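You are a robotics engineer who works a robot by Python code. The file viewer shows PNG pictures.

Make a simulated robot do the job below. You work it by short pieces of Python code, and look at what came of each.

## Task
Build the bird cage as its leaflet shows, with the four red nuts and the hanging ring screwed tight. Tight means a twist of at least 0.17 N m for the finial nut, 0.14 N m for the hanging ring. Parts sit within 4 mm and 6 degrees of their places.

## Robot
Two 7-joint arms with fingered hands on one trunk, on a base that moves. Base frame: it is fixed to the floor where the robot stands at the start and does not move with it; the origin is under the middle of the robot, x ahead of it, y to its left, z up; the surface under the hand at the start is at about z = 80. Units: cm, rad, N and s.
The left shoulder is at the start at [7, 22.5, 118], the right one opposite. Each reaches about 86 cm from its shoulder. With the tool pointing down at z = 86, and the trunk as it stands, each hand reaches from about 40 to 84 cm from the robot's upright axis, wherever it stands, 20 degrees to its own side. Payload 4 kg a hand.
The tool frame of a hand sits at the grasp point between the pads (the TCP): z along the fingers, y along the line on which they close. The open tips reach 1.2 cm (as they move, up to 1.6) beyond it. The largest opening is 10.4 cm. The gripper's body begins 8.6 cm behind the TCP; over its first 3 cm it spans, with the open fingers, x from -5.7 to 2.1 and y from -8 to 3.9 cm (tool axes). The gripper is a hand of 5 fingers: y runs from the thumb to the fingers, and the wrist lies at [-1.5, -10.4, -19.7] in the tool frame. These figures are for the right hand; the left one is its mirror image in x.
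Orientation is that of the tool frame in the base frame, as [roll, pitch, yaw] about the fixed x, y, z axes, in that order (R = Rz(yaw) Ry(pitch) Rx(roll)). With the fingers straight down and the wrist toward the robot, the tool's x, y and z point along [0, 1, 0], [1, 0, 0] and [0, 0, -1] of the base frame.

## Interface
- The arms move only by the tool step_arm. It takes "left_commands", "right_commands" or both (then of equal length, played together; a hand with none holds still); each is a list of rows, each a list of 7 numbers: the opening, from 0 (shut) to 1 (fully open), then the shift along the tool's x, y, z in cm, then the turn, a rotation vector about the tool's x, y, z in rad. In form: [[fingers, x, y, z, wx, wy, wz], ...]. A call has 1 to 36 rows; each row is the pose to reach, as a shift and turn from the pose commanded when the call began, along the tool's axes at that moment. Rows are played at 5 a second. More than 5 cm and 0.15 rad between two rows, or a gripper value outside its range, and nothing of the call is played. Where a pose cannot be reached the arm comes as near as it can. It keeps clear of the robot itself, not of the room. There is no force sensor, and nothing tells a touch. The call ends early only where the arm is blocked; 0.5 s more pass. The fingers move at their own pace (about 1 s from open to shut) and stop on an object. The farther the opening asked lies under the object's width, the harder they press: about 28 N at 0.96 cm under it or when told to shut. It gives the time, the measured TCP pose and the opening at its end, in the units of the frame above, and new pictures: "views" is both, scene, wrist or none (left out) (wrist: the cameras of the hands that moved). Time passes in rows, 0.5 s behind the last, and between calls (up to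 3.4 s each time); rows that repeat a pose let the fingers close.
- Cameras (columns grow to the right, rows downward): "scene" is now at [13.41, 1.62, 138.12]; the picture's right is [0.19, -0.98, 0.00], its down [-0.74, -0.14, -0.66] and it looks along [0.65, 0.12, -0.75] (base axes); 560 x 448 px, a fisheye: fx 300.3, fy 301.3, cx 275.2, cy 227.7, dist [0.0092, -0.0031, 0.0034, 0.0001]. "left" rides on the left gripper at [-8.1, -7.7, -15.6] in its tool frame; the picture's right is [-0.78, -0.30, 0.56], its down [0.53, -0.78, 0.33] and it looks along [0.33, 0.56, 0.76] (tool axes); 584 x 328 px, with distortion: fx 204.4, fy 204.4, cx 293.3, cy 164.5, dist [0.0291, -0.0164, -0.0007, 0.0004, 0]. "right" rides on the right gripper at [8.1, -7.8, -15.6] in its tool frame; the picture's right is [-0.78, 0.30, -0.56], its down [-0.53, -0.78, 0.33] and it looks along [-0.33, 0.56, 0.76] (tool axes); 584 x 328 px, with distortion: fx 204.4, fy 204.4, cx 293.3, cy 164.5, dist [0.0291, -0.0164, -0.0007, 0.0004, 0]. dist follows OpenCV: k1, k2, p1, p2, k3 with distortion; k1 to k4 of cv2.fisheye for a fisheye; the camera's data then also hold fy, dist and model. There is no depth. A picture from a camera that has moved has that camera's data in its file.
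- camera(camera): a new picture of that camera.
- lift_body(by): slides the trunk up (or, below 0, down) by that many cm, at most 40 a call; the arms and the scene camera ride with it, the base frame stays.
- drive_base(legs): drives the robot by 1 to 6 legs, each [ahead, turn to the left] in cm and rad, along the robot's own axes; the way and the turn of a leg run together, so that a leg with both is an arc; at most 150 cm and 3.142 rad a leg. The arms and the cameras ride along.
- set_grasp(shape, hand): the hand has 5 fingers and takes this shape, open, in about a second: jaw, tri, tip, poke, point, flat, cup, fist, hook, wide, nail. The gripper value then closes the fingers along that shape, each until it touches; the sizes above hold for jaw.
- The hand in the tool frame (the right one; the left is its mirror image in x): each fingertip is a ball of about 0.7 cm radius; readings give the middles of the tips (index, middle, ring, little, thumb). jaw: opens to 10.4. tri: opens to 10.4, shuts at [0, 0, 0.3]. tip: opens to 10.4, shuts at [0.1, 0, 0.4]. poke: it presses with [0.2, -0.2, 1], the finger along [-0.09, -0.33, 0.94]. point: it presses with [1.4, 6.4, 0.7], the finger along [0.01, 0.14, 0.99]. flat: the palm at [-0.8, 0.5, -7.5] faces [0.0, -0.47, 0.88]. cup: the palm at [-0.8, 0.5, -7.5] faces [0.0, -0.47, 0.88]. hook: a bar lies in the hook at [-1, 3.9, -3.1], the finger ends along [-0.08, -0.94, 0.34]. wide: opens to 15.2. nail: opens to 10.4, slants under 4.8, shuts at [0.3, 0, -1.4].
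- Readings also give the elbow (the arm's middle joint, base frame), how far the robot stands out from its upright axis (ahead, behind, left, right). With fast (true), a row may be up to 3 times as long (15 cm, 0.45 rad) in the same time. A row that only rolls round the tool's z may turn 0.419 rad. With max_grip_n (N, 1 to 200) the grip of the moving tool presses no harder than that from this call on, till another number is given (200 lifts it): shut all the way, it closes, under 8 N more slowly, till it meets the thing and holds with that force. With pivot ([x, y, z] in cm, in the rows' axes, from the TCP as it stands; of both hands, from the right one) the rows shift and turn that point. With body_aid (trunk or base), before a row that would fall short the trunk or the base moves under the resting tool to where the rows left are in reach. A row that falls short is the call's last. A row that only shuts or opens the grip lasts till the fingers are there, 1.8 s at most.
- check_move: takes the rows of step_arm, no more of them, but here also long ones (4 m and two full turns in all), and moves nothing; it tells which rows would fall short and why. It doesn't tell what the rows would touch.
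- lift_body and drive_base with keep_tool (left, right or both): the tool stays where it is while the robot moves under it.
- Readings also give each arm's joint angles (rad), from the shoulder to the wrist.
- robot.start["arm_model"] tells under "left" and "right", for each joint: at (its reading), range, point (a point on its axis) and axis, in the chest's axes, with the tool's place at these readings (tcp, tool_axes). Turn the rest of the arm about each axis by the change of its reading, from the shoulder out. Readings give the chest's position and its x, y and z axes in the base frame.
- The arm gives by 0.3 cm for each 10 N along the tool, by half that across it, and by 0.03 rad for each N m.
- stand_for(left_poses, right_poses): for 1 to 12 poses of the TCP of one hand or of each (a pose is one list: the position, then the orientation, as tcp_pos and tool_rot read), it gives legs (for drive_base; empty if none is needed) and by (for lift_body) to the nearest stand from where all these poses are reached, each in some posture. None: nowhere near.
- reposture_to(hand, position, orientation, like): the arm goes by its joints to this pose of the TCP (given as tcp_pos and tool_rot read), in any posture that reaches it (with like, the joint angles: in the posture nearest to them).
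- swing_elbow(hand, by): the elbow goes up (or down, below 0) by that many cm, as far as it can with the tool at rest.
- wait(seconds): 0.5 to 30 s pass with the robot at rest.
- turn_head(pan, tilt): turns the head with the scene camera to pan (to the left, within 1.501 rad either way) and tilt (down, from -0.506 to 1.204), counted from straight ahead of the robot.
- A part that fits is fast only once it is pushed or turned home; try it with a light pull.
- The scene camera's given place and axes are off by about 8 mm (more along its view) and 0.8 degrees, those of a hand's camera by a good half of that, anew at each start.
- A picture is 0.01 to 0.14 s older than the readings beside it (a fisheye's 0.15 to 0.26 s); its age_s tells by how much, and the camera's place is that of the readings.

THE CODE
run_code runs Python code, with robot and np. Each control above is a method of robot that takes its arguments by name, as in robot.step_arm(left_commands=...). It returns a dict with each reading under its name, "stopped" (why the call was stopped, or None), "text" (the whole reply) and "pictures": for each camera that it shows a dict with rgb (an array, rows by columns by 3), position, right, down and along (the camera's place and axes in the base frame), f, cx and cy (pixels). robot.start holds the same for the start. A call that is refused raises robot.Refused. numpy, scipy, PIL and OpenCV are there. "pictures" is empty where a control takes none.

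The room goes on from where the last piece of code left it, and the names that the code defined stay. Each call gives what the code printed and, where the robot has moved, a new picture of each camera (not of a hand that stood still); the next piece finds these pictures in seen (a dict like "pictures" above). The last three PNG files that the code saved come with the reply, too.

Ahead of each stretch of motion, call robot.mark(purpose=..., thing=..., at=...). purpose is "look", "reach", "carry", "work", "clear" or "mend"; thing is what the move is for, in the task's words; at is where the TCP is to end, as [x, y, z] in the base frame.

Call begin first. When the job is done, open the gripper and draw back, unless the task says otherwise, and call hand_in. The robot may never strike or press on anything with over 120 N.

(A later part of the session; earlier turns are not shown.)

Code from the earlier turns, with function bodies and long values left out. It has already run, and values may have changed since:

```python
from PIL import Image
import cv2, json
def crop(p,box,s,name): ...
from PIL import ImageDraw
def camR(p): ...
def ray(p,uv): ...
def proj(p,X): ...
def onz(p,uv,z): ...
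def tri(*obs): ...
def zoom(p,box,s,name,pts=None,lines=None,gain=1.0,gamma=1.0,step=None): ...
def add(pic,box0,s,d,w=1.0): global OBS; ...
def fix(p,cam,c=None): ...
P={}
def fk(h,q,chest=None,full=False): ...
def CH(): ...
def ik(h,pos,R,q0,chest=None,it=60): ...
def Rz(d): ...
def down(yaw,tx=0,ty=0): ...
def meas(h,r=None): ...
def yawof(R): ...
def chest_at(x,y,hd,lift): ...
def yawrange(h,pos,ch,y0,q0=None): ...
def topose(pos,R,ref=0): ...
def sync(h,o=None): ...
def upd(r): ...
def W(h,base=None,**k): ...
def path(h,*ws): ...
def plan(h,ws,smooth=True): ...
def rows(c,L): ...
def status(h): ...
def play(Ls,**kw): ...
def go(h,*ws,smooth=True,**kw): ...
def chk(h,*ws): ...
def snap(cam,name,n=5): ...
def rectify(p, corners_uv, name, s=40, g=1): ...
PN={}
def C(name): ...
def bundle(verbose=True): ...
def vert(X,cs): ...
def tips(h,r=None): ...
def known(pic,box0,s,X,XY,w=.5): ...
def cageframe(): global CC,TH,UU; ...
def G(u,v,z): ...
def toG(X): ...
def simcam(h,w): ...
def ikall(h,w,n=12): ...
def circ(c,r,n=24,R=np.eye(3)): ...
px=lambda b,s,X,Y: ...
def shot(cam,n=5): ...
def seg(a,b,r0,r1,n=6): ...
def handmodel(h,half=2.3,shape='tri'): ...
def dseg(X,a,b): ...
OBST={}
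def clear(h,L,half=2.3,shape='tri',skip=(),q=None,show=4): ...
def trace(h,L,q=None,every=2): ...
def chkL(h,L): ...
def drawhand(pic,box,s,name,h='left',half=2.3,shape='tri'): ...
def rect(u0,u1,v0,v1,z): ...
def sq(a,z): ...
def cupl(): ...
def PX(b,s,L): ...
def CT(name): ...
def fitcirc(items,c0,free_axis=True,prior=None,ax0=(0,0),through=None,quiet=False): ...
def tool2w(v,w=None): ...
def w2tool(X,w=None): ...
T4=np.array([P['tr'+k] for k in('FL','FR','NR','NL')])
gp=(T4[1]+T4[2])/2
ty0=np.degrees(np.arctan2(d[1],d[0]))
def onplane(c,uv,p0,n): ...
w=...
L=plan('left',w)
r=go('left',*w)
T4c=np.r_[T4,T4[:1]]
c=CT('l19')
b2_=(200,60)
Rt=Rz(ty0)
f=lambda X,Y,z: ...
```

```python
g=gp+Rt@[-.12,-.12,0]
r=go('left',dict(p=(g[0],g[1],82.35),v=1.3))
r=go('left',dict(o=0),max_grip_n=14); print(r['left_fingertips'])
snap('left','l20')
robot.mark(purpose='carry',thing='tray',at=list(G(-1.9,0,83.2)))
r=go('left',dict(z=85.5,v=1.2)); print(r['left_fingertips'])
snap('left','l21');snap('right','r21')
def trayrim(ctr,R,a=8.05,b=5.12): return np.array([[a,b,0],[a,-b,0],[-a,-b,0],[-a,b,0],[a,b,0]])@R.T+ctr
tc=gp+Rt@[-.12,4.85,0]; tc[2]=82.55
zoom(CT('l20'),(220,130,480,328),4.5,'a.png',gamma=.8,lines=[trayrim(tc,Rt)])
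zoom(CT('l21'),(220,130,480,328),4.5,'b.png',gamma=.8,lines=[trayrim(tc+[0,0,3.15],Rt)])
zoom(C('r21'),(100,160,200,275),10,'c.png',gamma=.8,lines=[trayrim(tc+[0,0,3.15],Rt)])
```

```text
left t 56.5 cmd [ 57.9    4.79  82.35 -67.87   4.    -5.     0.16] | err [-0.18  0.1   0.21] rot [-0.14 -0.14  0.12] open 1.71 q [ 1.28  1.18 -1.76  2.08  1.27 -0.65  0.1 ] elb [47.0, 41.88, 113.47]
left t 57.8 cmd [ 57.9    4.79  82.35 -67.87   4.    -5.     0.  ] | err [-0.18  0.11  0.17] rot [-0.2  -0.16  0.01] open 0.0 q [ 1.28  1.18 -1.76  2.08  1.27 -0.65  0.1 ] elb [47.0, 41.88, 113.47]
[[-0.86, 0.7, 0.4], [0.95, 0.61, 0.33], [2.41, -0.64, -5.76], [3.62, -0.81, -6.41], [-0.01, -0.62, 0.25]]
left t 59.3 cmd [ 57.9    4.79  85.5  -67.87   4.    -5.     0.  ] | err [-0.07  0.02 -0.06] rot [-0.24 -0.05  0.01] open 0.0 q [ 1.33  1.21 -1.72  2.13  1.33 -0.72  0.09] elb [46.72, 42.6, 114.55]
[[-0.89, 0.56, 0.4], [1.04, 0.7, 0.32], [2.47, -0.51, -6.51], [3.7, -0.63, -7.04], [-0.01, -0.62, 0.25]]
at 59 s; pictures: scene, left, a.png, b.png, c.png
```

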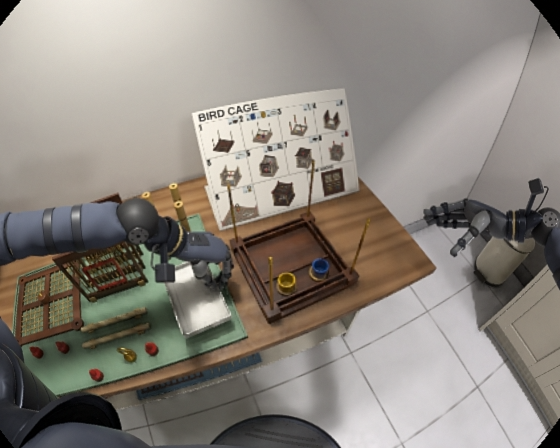

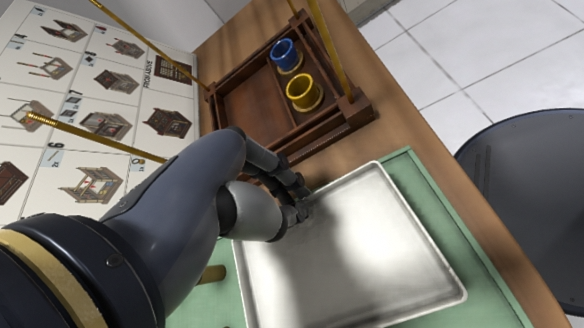

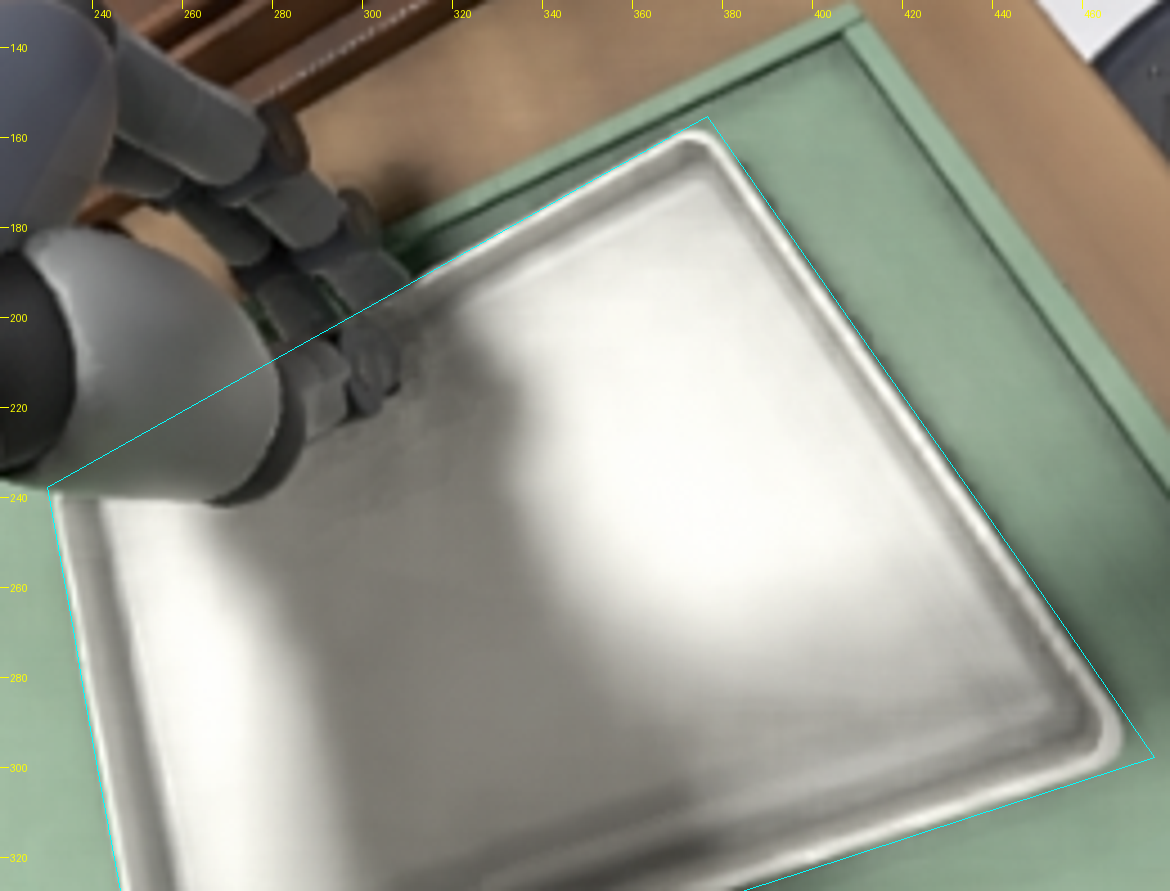

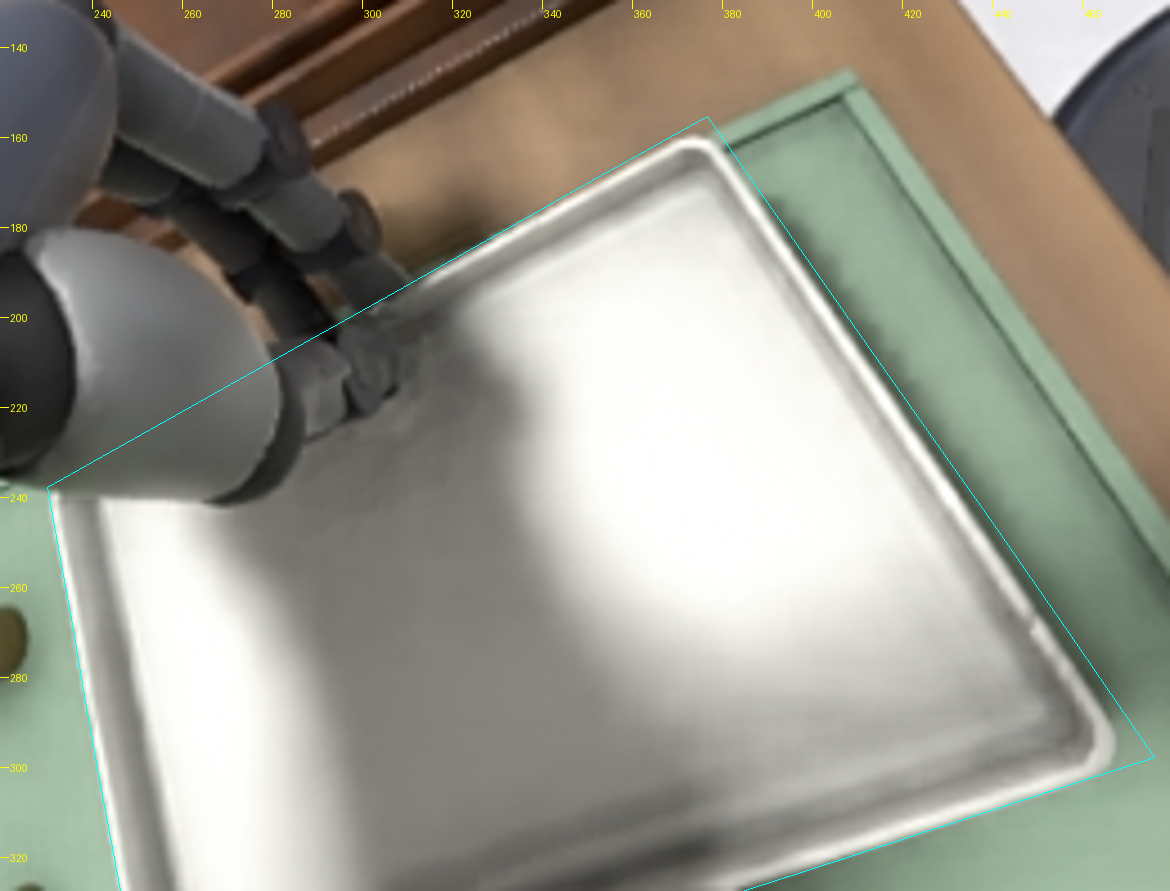

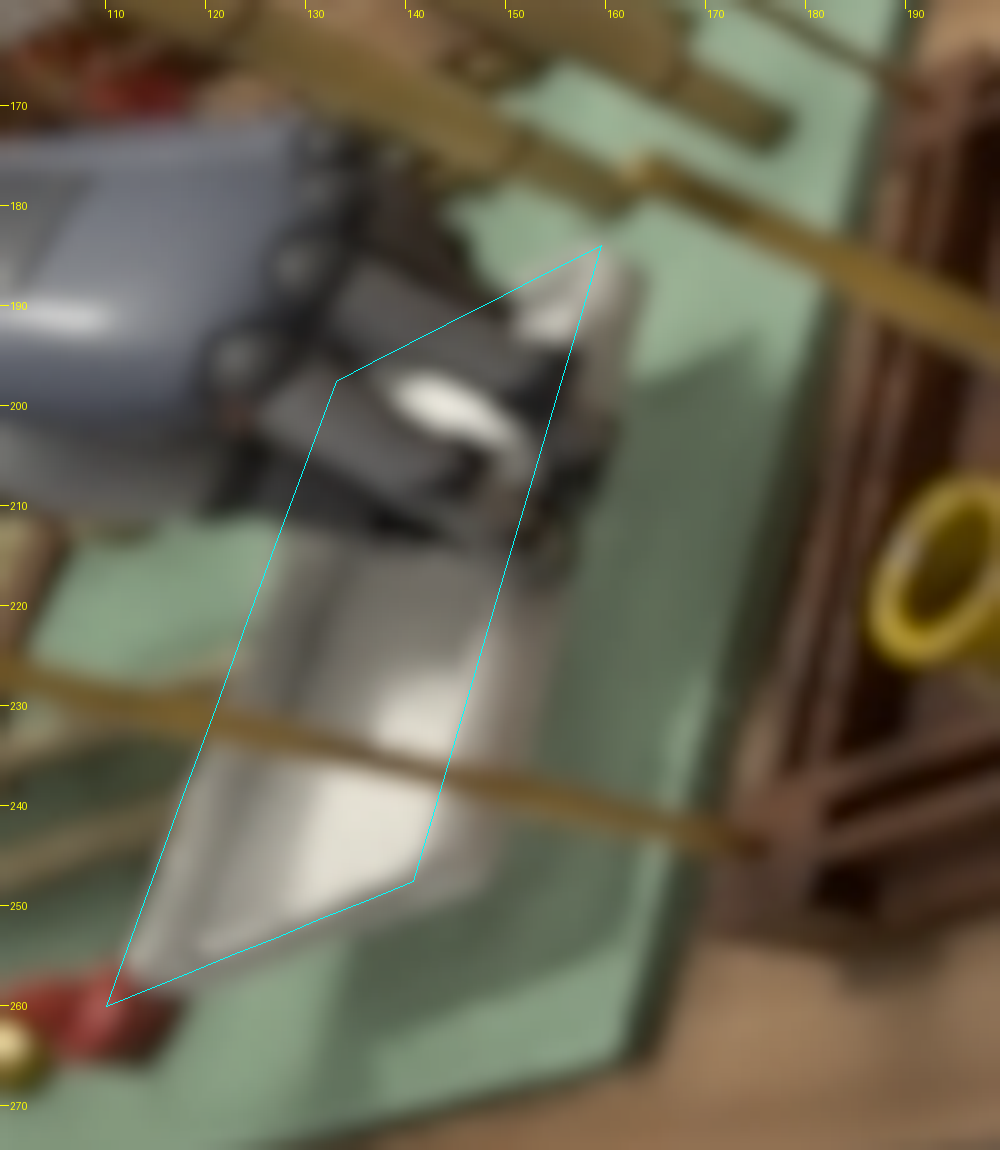

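```python
for k in('FL','FR','NL','NR'): OBST['rod'+k]=(P['b'+k],P['r'+k],.35)
t=G(-1.85,0,0); ya=TH-180+1
w=[dict(z=101,v=4),dict(p=(59,1.5,105),yaw=-85,v=4),dict(p=(t[0],t[1],105.5),yaw=ya,v=4,w=8),dict(z=98,v=3),dict(z=85.2,v=3)]
L=plan('left',w); clear('left',L,half=.8); chkL('left',L)
r=go('left',*w)
snap('left','l22');snap('right','r22');snap('scene','sc22')
zoom(CT('l22'),(220,100,480,328),4.5,'a.png',gamma=.7)
zoom(C('r22'),(160,125,275,260),9,'b.png',gamma=.7)
zoom(C('sc22'),(220,195,365,330),9,'c.png',gamma=.7)
```

```text
ik err 0.0 margin 0.18 q [ 1.31  0.26 -1.51  1.06  1.92 -1.59 -1.67] elbow [ 57.06  14.48 109.7 ] [('cupL', 1.8, 26, (-1.0, 1.0, 0.0)), ('cupR', 1.8, 26, (1.0, 1.0, -1.0)), ('rodFL', 2.7, 26, (-9.0, -8.0, -17.0)), ('rodFR', 4.1, 26, (2.0, -9.0, -18.0))]
every row is in reach
left t 65.2 cmd [  62.76  -12.3    85.2  -159.52    4.     -5.      0.  ] | err [ 0.01 -0.06 -0.01] rot [ 0.05 -0.03 -0.1 ] open 0.0 q [ 1.32  0.26 -1.54  1.06  1.94 -1.58 -1.68] elb [56.98, 14.76, 110.21]
at 65 s; pictures: scene, left, a.png, b.png, c.png
```

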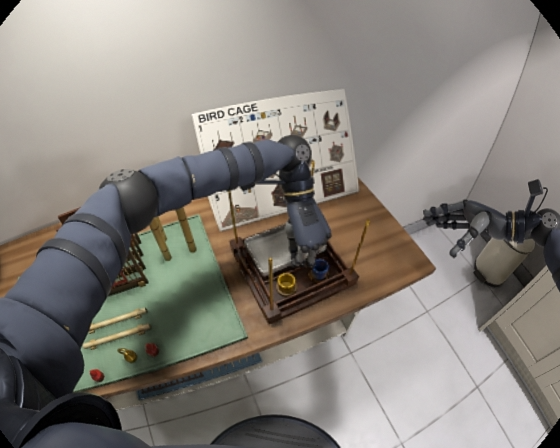

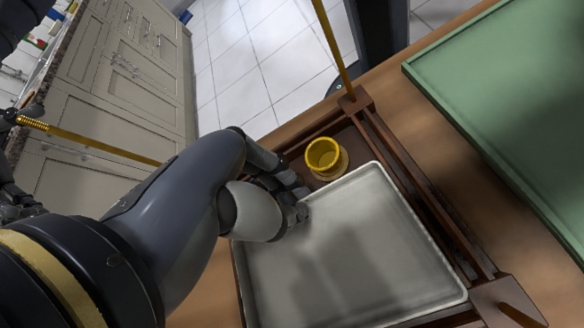

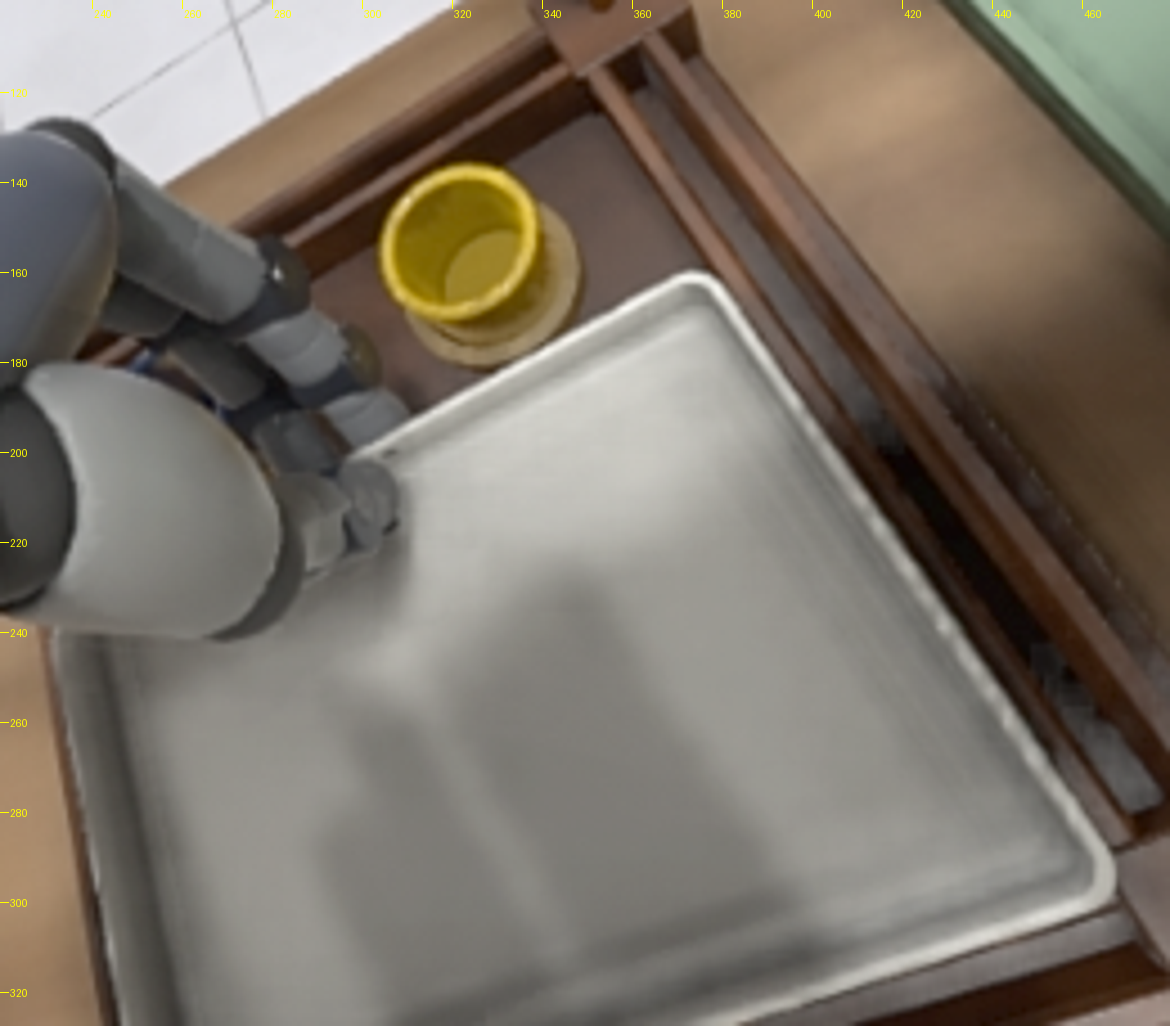

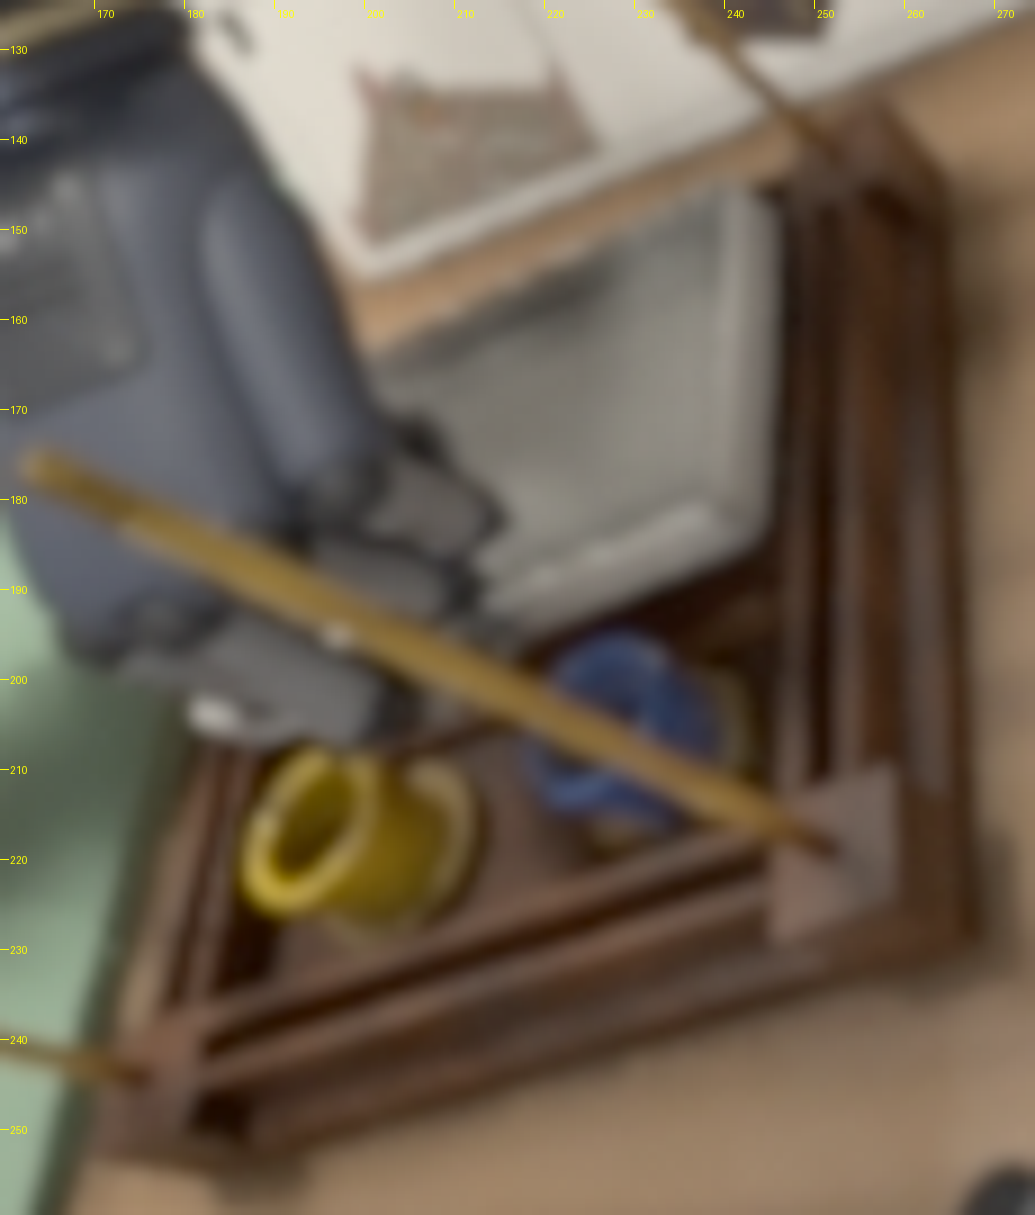

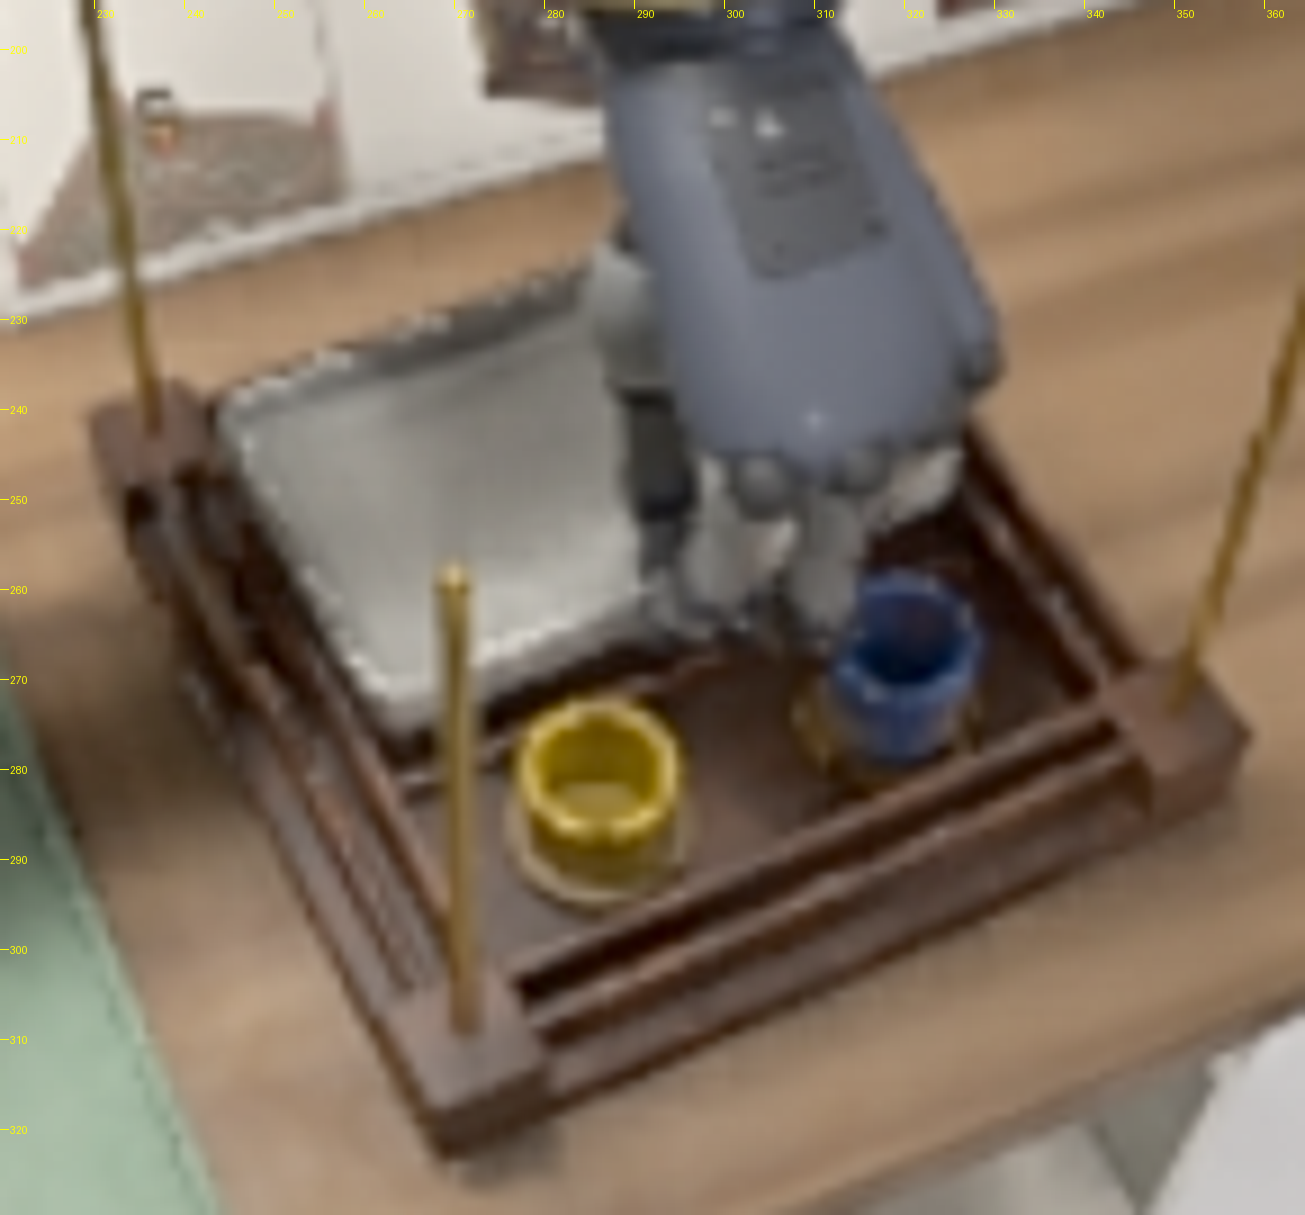

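```python
def ortho(c,z,u0,u1,v0,v1,s=40,gamma=.65,frame=None):
    # picture: right = -v, up = +u
    f=frame or (CC,UU)
    vv,uu=np.meshgrid(v1-(np.arange(int((v1-v0)*s))+.5)/s,u1-(np.arange(int((u1-u0)*s))+.5)/s)
    X=np.c_[uu.ravel(),vv.ravel(),0*uu.ravel()]@f[1].T+[f[0][0],f[0][1],z]
    uv=proj(c,X).reshape(*uu.shape,2).astype(np.float32)
    a=cv2.remap(c['rgb'],uv[...,0],uv[...,1],cv2.INTER_CUBIC)
    im=Image.fromarray((255*(a/255.)**gamma).astype(np.uint8)); d=ImageDraw.Draw(im)
    for u in range(int(np.ceil(u0)),int(u1)+1): Y=(u1-u)*s; d.line([0,Y,8,Y],fill='yellow'); d.text((10,Y-5),str(u),fill='yellow')
    for v in range(int(np.ceil(v0)),int(v1)+1): X_=(v1-v)*s; d.line([X_,0,X_,8],fill='yellow'); d.text((X_+2,9),str(v),fill='yellow')
    return im
def hcat(ims,name,vert=False):
    if vert: o=Image.new('RGB',(max(i.width for i in ims),sum(i.height for i in ims)))
    else: o=Image.new('RGB',(sum(i.width for i in ims),max(i.height for i in ims)))
    k=0
    for i in ims: o.paste(i,(0,k) if vert else (k,0)); k+=i.height if vert else i.width
    o.save(name)
zoom(C('l22'),(325,75,385,125),12,'a.png',gamma=.7,pts=[P['bNL']])
zoom(C('l22'),(460,265,540,328),12,'b.png',gamma=.7,pts=[P['bFL']])
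a=Image.open('a.png');b=Image.open('b.png');hcat([a,b],'a.png')
zoom(C('l22'),(0,100,60,150),12,'b.png',gamma=.7,pts=[P['rNR']])
```

```text
at 65 s; pictures: a.png, b.png
```

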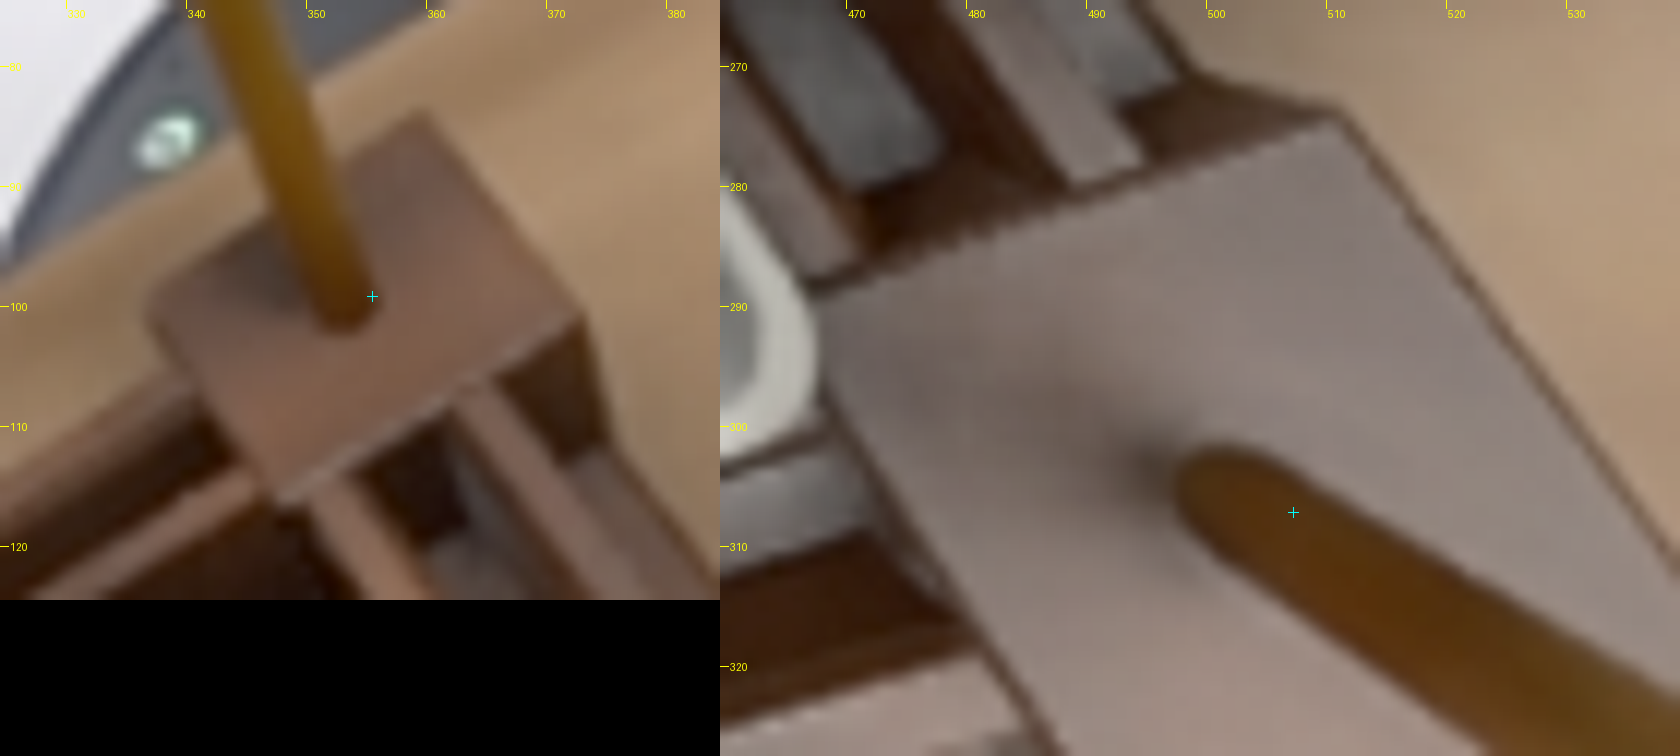

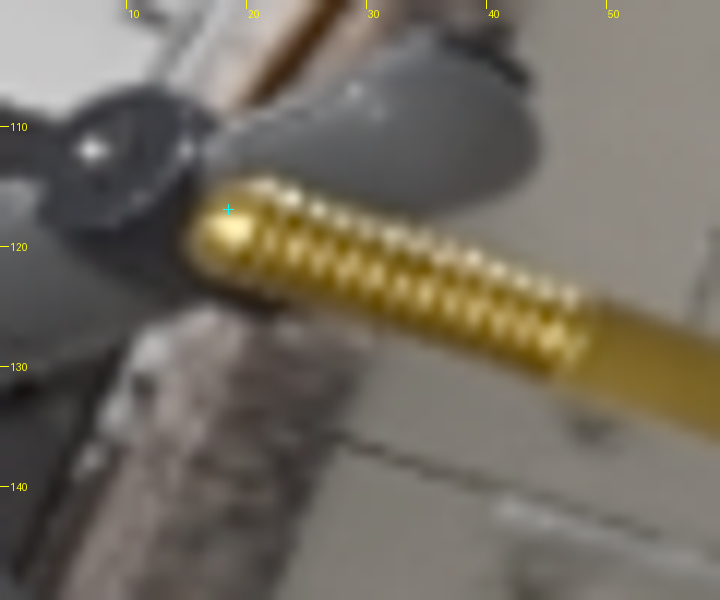

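```python
add('l22',(325,75),12,dict(bNL=(343,303)));add('l22',(460,265),12,dict(bFL=(517,492)));add('l22',(0,100),12,dict(rNR=(203,224)),.6)
bundle(['bN','bF','rN','rF']); cageframe(); print(PN['l22'])
hcat([ortho(C('l22'),83.15,-11,11,2,12,50),ortho(C('l22'),85.4,-11,11,2,12,50),ortho(C('l7'),83.15,-11,11,-12,-2,50)],'a.png')
hcat([ortho(C(n),82.1,-6,2,-10,10,50) for n in('l7','r1','l19')],'b.png',True)
```

```text
scene [-0.35  0.27  0.74] [ 0.48 -0.38 -0.25] sd [0.11 0.11 0.08]
left [-0.18 -0.01 -0.02] [ 0.01 -0.04  0.12] sd [0.05 0.05 0.06]
right [ 0.16 -0.06  1.05] [ 0.09  0.18 -0.49] sd [0.07 0.08 0.08]
rms 0.32792526166043295 [('l0', 'w3R', array([-0.32, -0.91])), ('l0', 'w2L', array([-0.05,  0.92])), ('l0', array([ 56.61,  32.89, 109.01]), array([0.42, 0.91])), ('l0', array([ 56.59,  34.69, 108.93]), array([0.59, 2.32])), ('l0', array([ 56.79,  36.39, 109.31]), array([-0.18,  1.7 ])), ('r0', 'trNR', array([-0.49, -1.  ])), ('r0', 'bFL', array([-0.32,  0.95])), ('sc0', 'bNR', array([-0.52,  0.91])), ('sc1', 'trNR', array([0.28, 1.02]))]
bFL [70.24  0.38 83.36] [0.06 0.05 0.08]
bFR [ 76.58 -17.52  83.36] [0.07 0.06 0.08]
bNL [52.32 -5.95 83.36] [0.04 0.04 0.08]
bNR [ 58.68 -23.82  83.39] [0.06 0.05 0.08]
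rFL [ 70.25   0.43 100.5 ] [0.06 0.05 0.08]
rFR [ 76.6  -17.49 100.43] [0.08 0.06 0.08]
rNL [ 52.3   -5.94 100.61] [0.05 0.04 0.07]
rNR [ 58.67 -23.8  100.54] [0.05 0.05 0.07]
cage [ 64.45 -11.73  83.37] 19.493821372109604 18.991270933914247 18.97949141688943
[ 0.07 -0.02 -0.03  0.    0.    0.  ]
at 65 s; pictures: a.png, b.png
```

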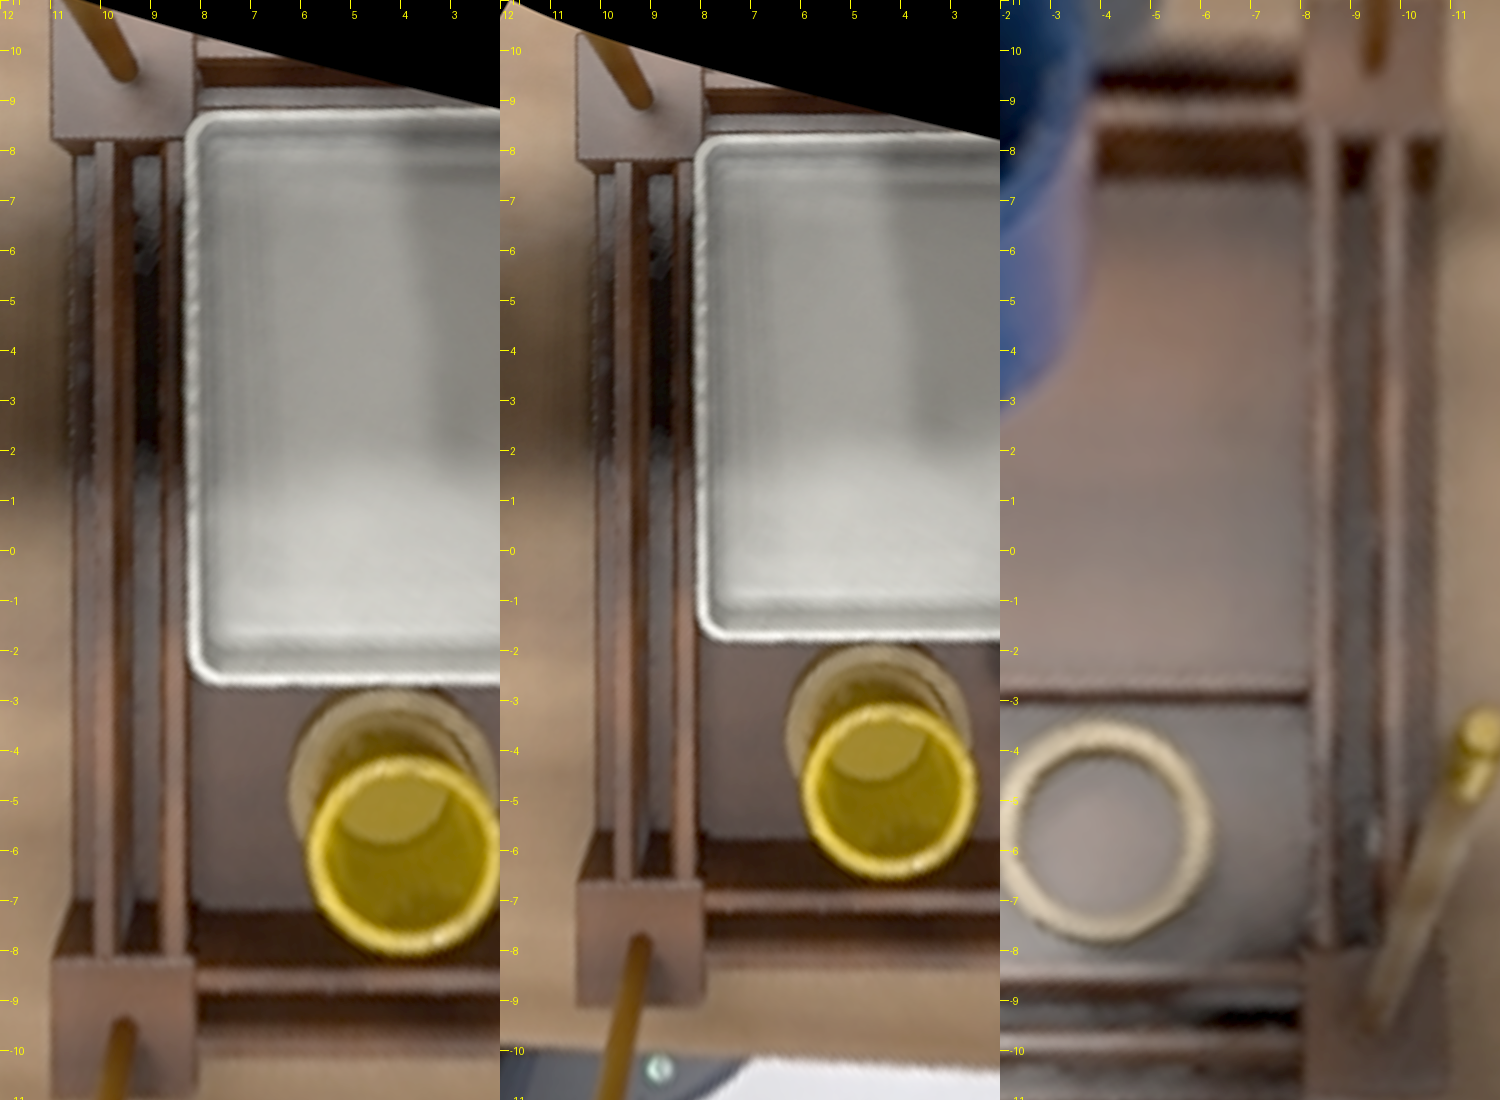

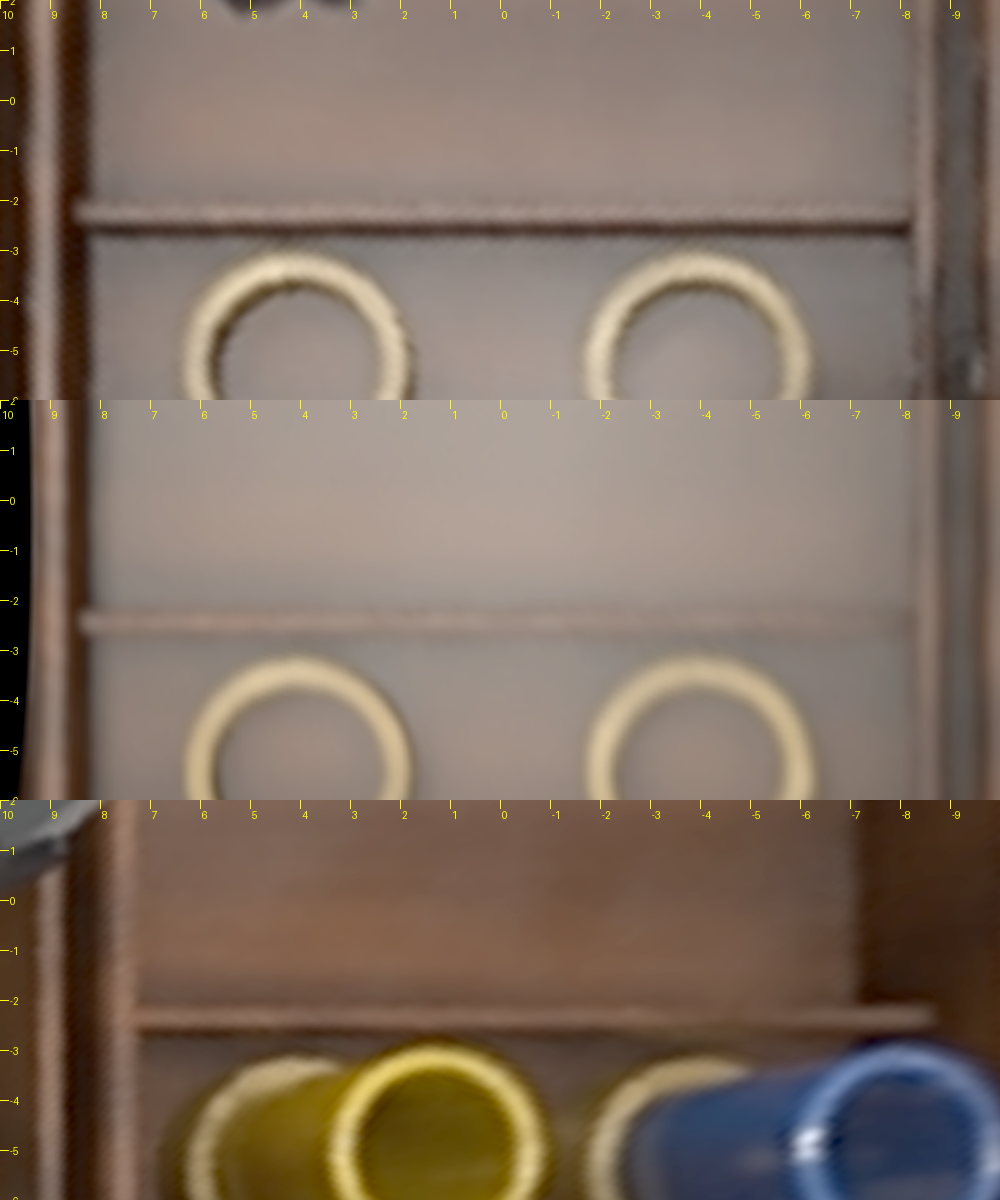

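```python
d=UU@[-.22,-.08,0]
r=go('left',dict(d=d+[0,0,-.3],v=.5),dict(z=83.3,v=.6),smooth=False)
snap('left','l23');snap('right','r23')
zoom(CT('l23'),(220,100,480,328),4.5,'a.png',gamma=.7)
zoom(C('r23'),(160,125,275,260),9,'b.png',gamma=.7,lines=[rect(-2.05,8.1,-8,8,83.5)])
```

```text
left t 66.2 cmd [  62.58  -12.45   83.3  -159.52    4.     -5.      0.  ] | err [-0.06  0.2   0.28] rot [ 0.   -0.05 -0.1 ] open 0.0 q [ 1.31  0.25 -1.57  1.04  1.95 -1.54 -1.71] elb [56.92, 14.26, 109.81]
at 66 s; pictures: scene, left, a.png, b.png
```

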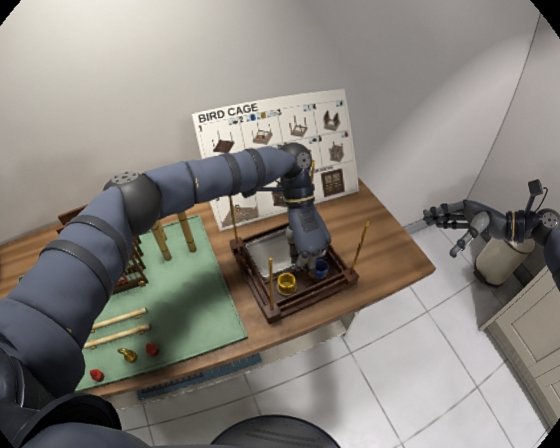

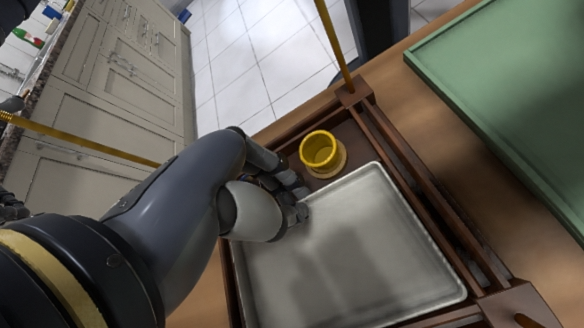

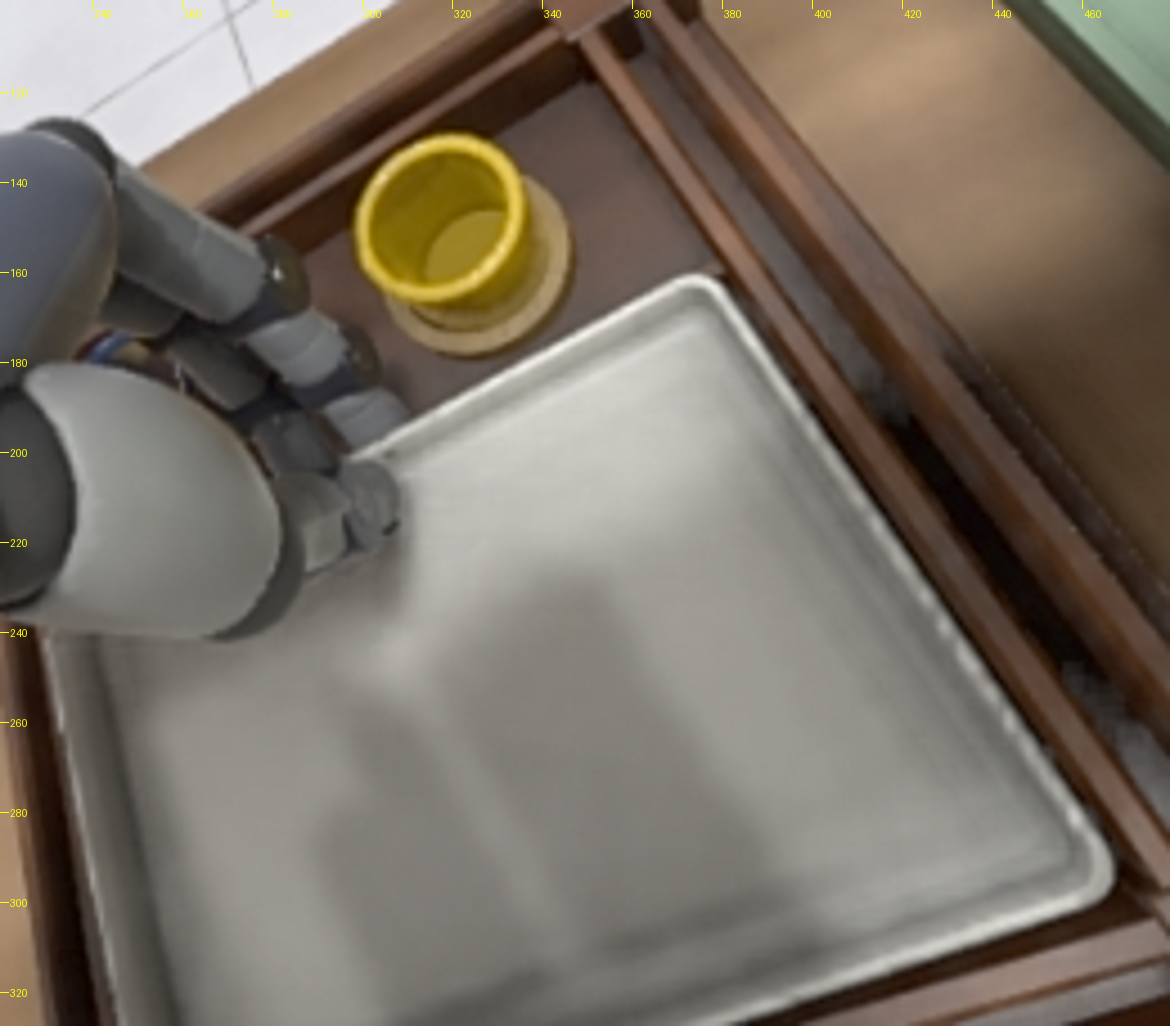

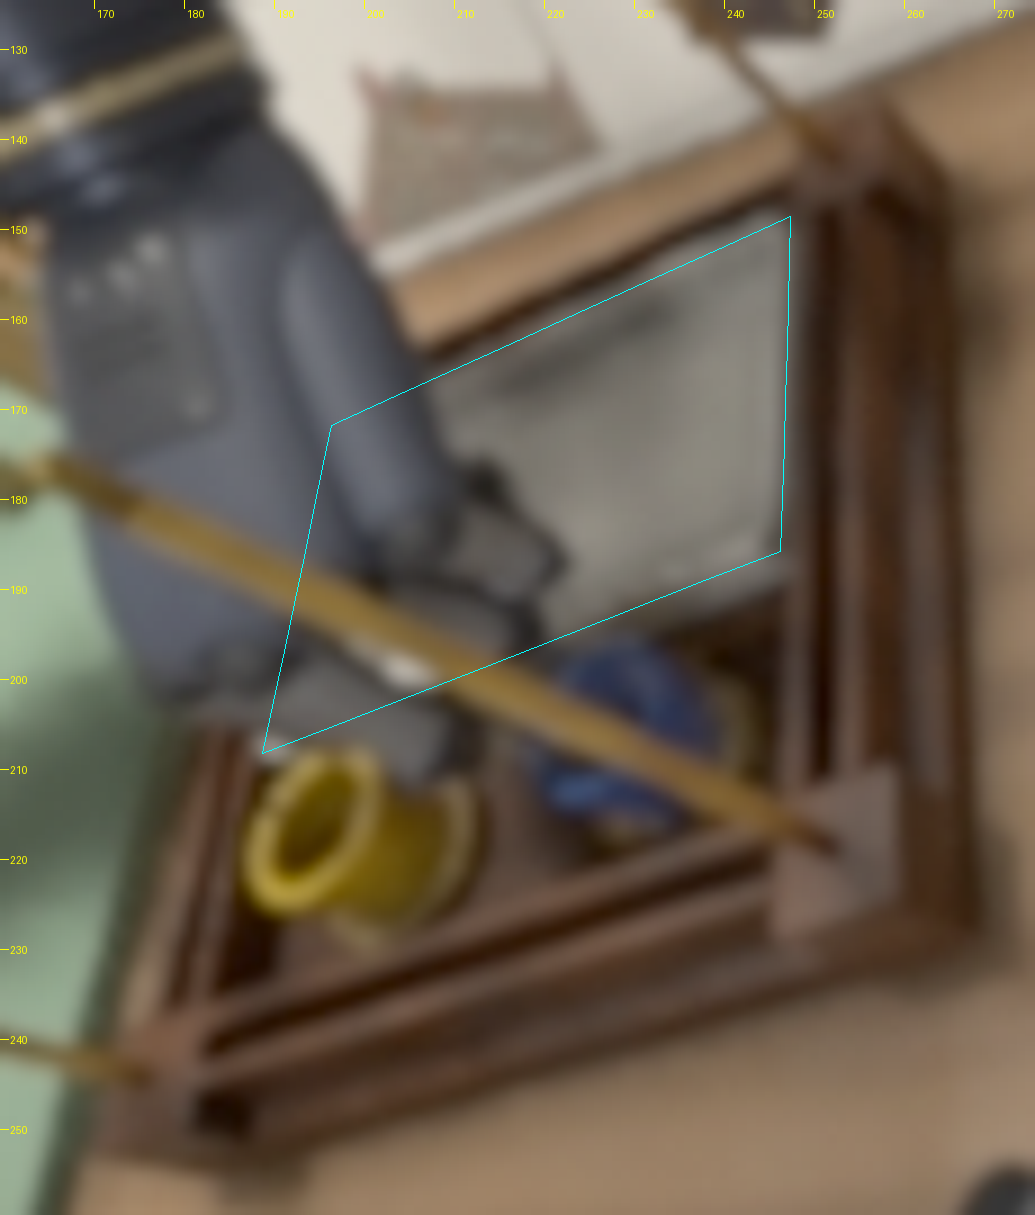

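```python
robot.mark(purpose='clear',thing='tray',at=[62.6,-12.5,86])
r=go('left',dict(o=.1),dict(o=.1,d=(0,0,.2)),dict(z=85.5,v=1.2),smooth=False)
tp=P['tNR']; print([P['t'+k] for k in('NR','NL','FR','FL')])
robot.mark(purpose='reach',thing='bamboo tube 1',at=[tp[0],tp[1],95.2])
w=[dict(z=101.5,v=4.5),dict(p=(65,-6,104.5),yaw=-125,o=.25,tx=2,ty=-2,w=8.3),dict(p=(70,8,104),yaw=-80,tx=0,ty=0,o=.36,w=8.3),dict(p=(tp[0],tp[1],98.3),yaw=-70,v=3)]
L=plan('left',w); clear('left',L,half=2,skip=['cup','tubeNR']); chkL('left',L)
r=go('left',*w)
snap('left','l24');snap('right','r24');snap('scene','sc24')
zoom(CT('l24'),(270,170,390,290),9,'a.png',gamma=.8,lines=[circ(tp,1.1),circ(tp,.38),circ(tp-[0,0,15.2],1.1)])
hcat([ortho(C(n),83.35,-12,12,-12,12,28) for n in('sc24','r24')],'b.png')
```

```text
left t 68.1 cmd [  62.58  -12.45   85.5  -159.52    4.     -5.      0.1 ] | err [-0.18  0.11  0.03] rot [ 0.04 -0.15 -0.05] open 1.09 q [ 1.33  0.26 -1.55  1.08  1.95 -1.57 -1.67] elb [57.01, 14.51, 111.05]
[array([71.18, 11.62, 96.05]), array([69.17, 17.78, 96.05]), array([77.36, 13.62, 96.05]), array([75.36, 19.78, 96.05])]
ik err 0.0 margin 0.26 q [ 1.33  1.23 -1.28  1.75  1.79 -1.06 -0.48] elbow [ 46.2   42.9  115.71] [('rodFL', 2.5, 13, (1.0, 2.0, 0.0)), ('tubeNL', 3.2, 19, (0.0, -2.0, 0.0)), ('tubeFR', 4.4, 19, (1.0, 2.0, 0.0)), ('rodNR', 4.6, 2, (5.0, 2.0, -8.0))]
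every row is in reach
left t 72.5 cmd [ 71.18  11.62  98.3  -70.     0.     0.     0.36] | err [-0.09 -0.02  0.22] rot [-0.26  0.27 -0.06] open 3.54 q [ 1.49  1.24 -1.48  1.75  1.84 -1.01 -0.49] elb [46.15, 42.94, 117.51]
at 73 s; pictures: scene, left, a.png, b.png
```

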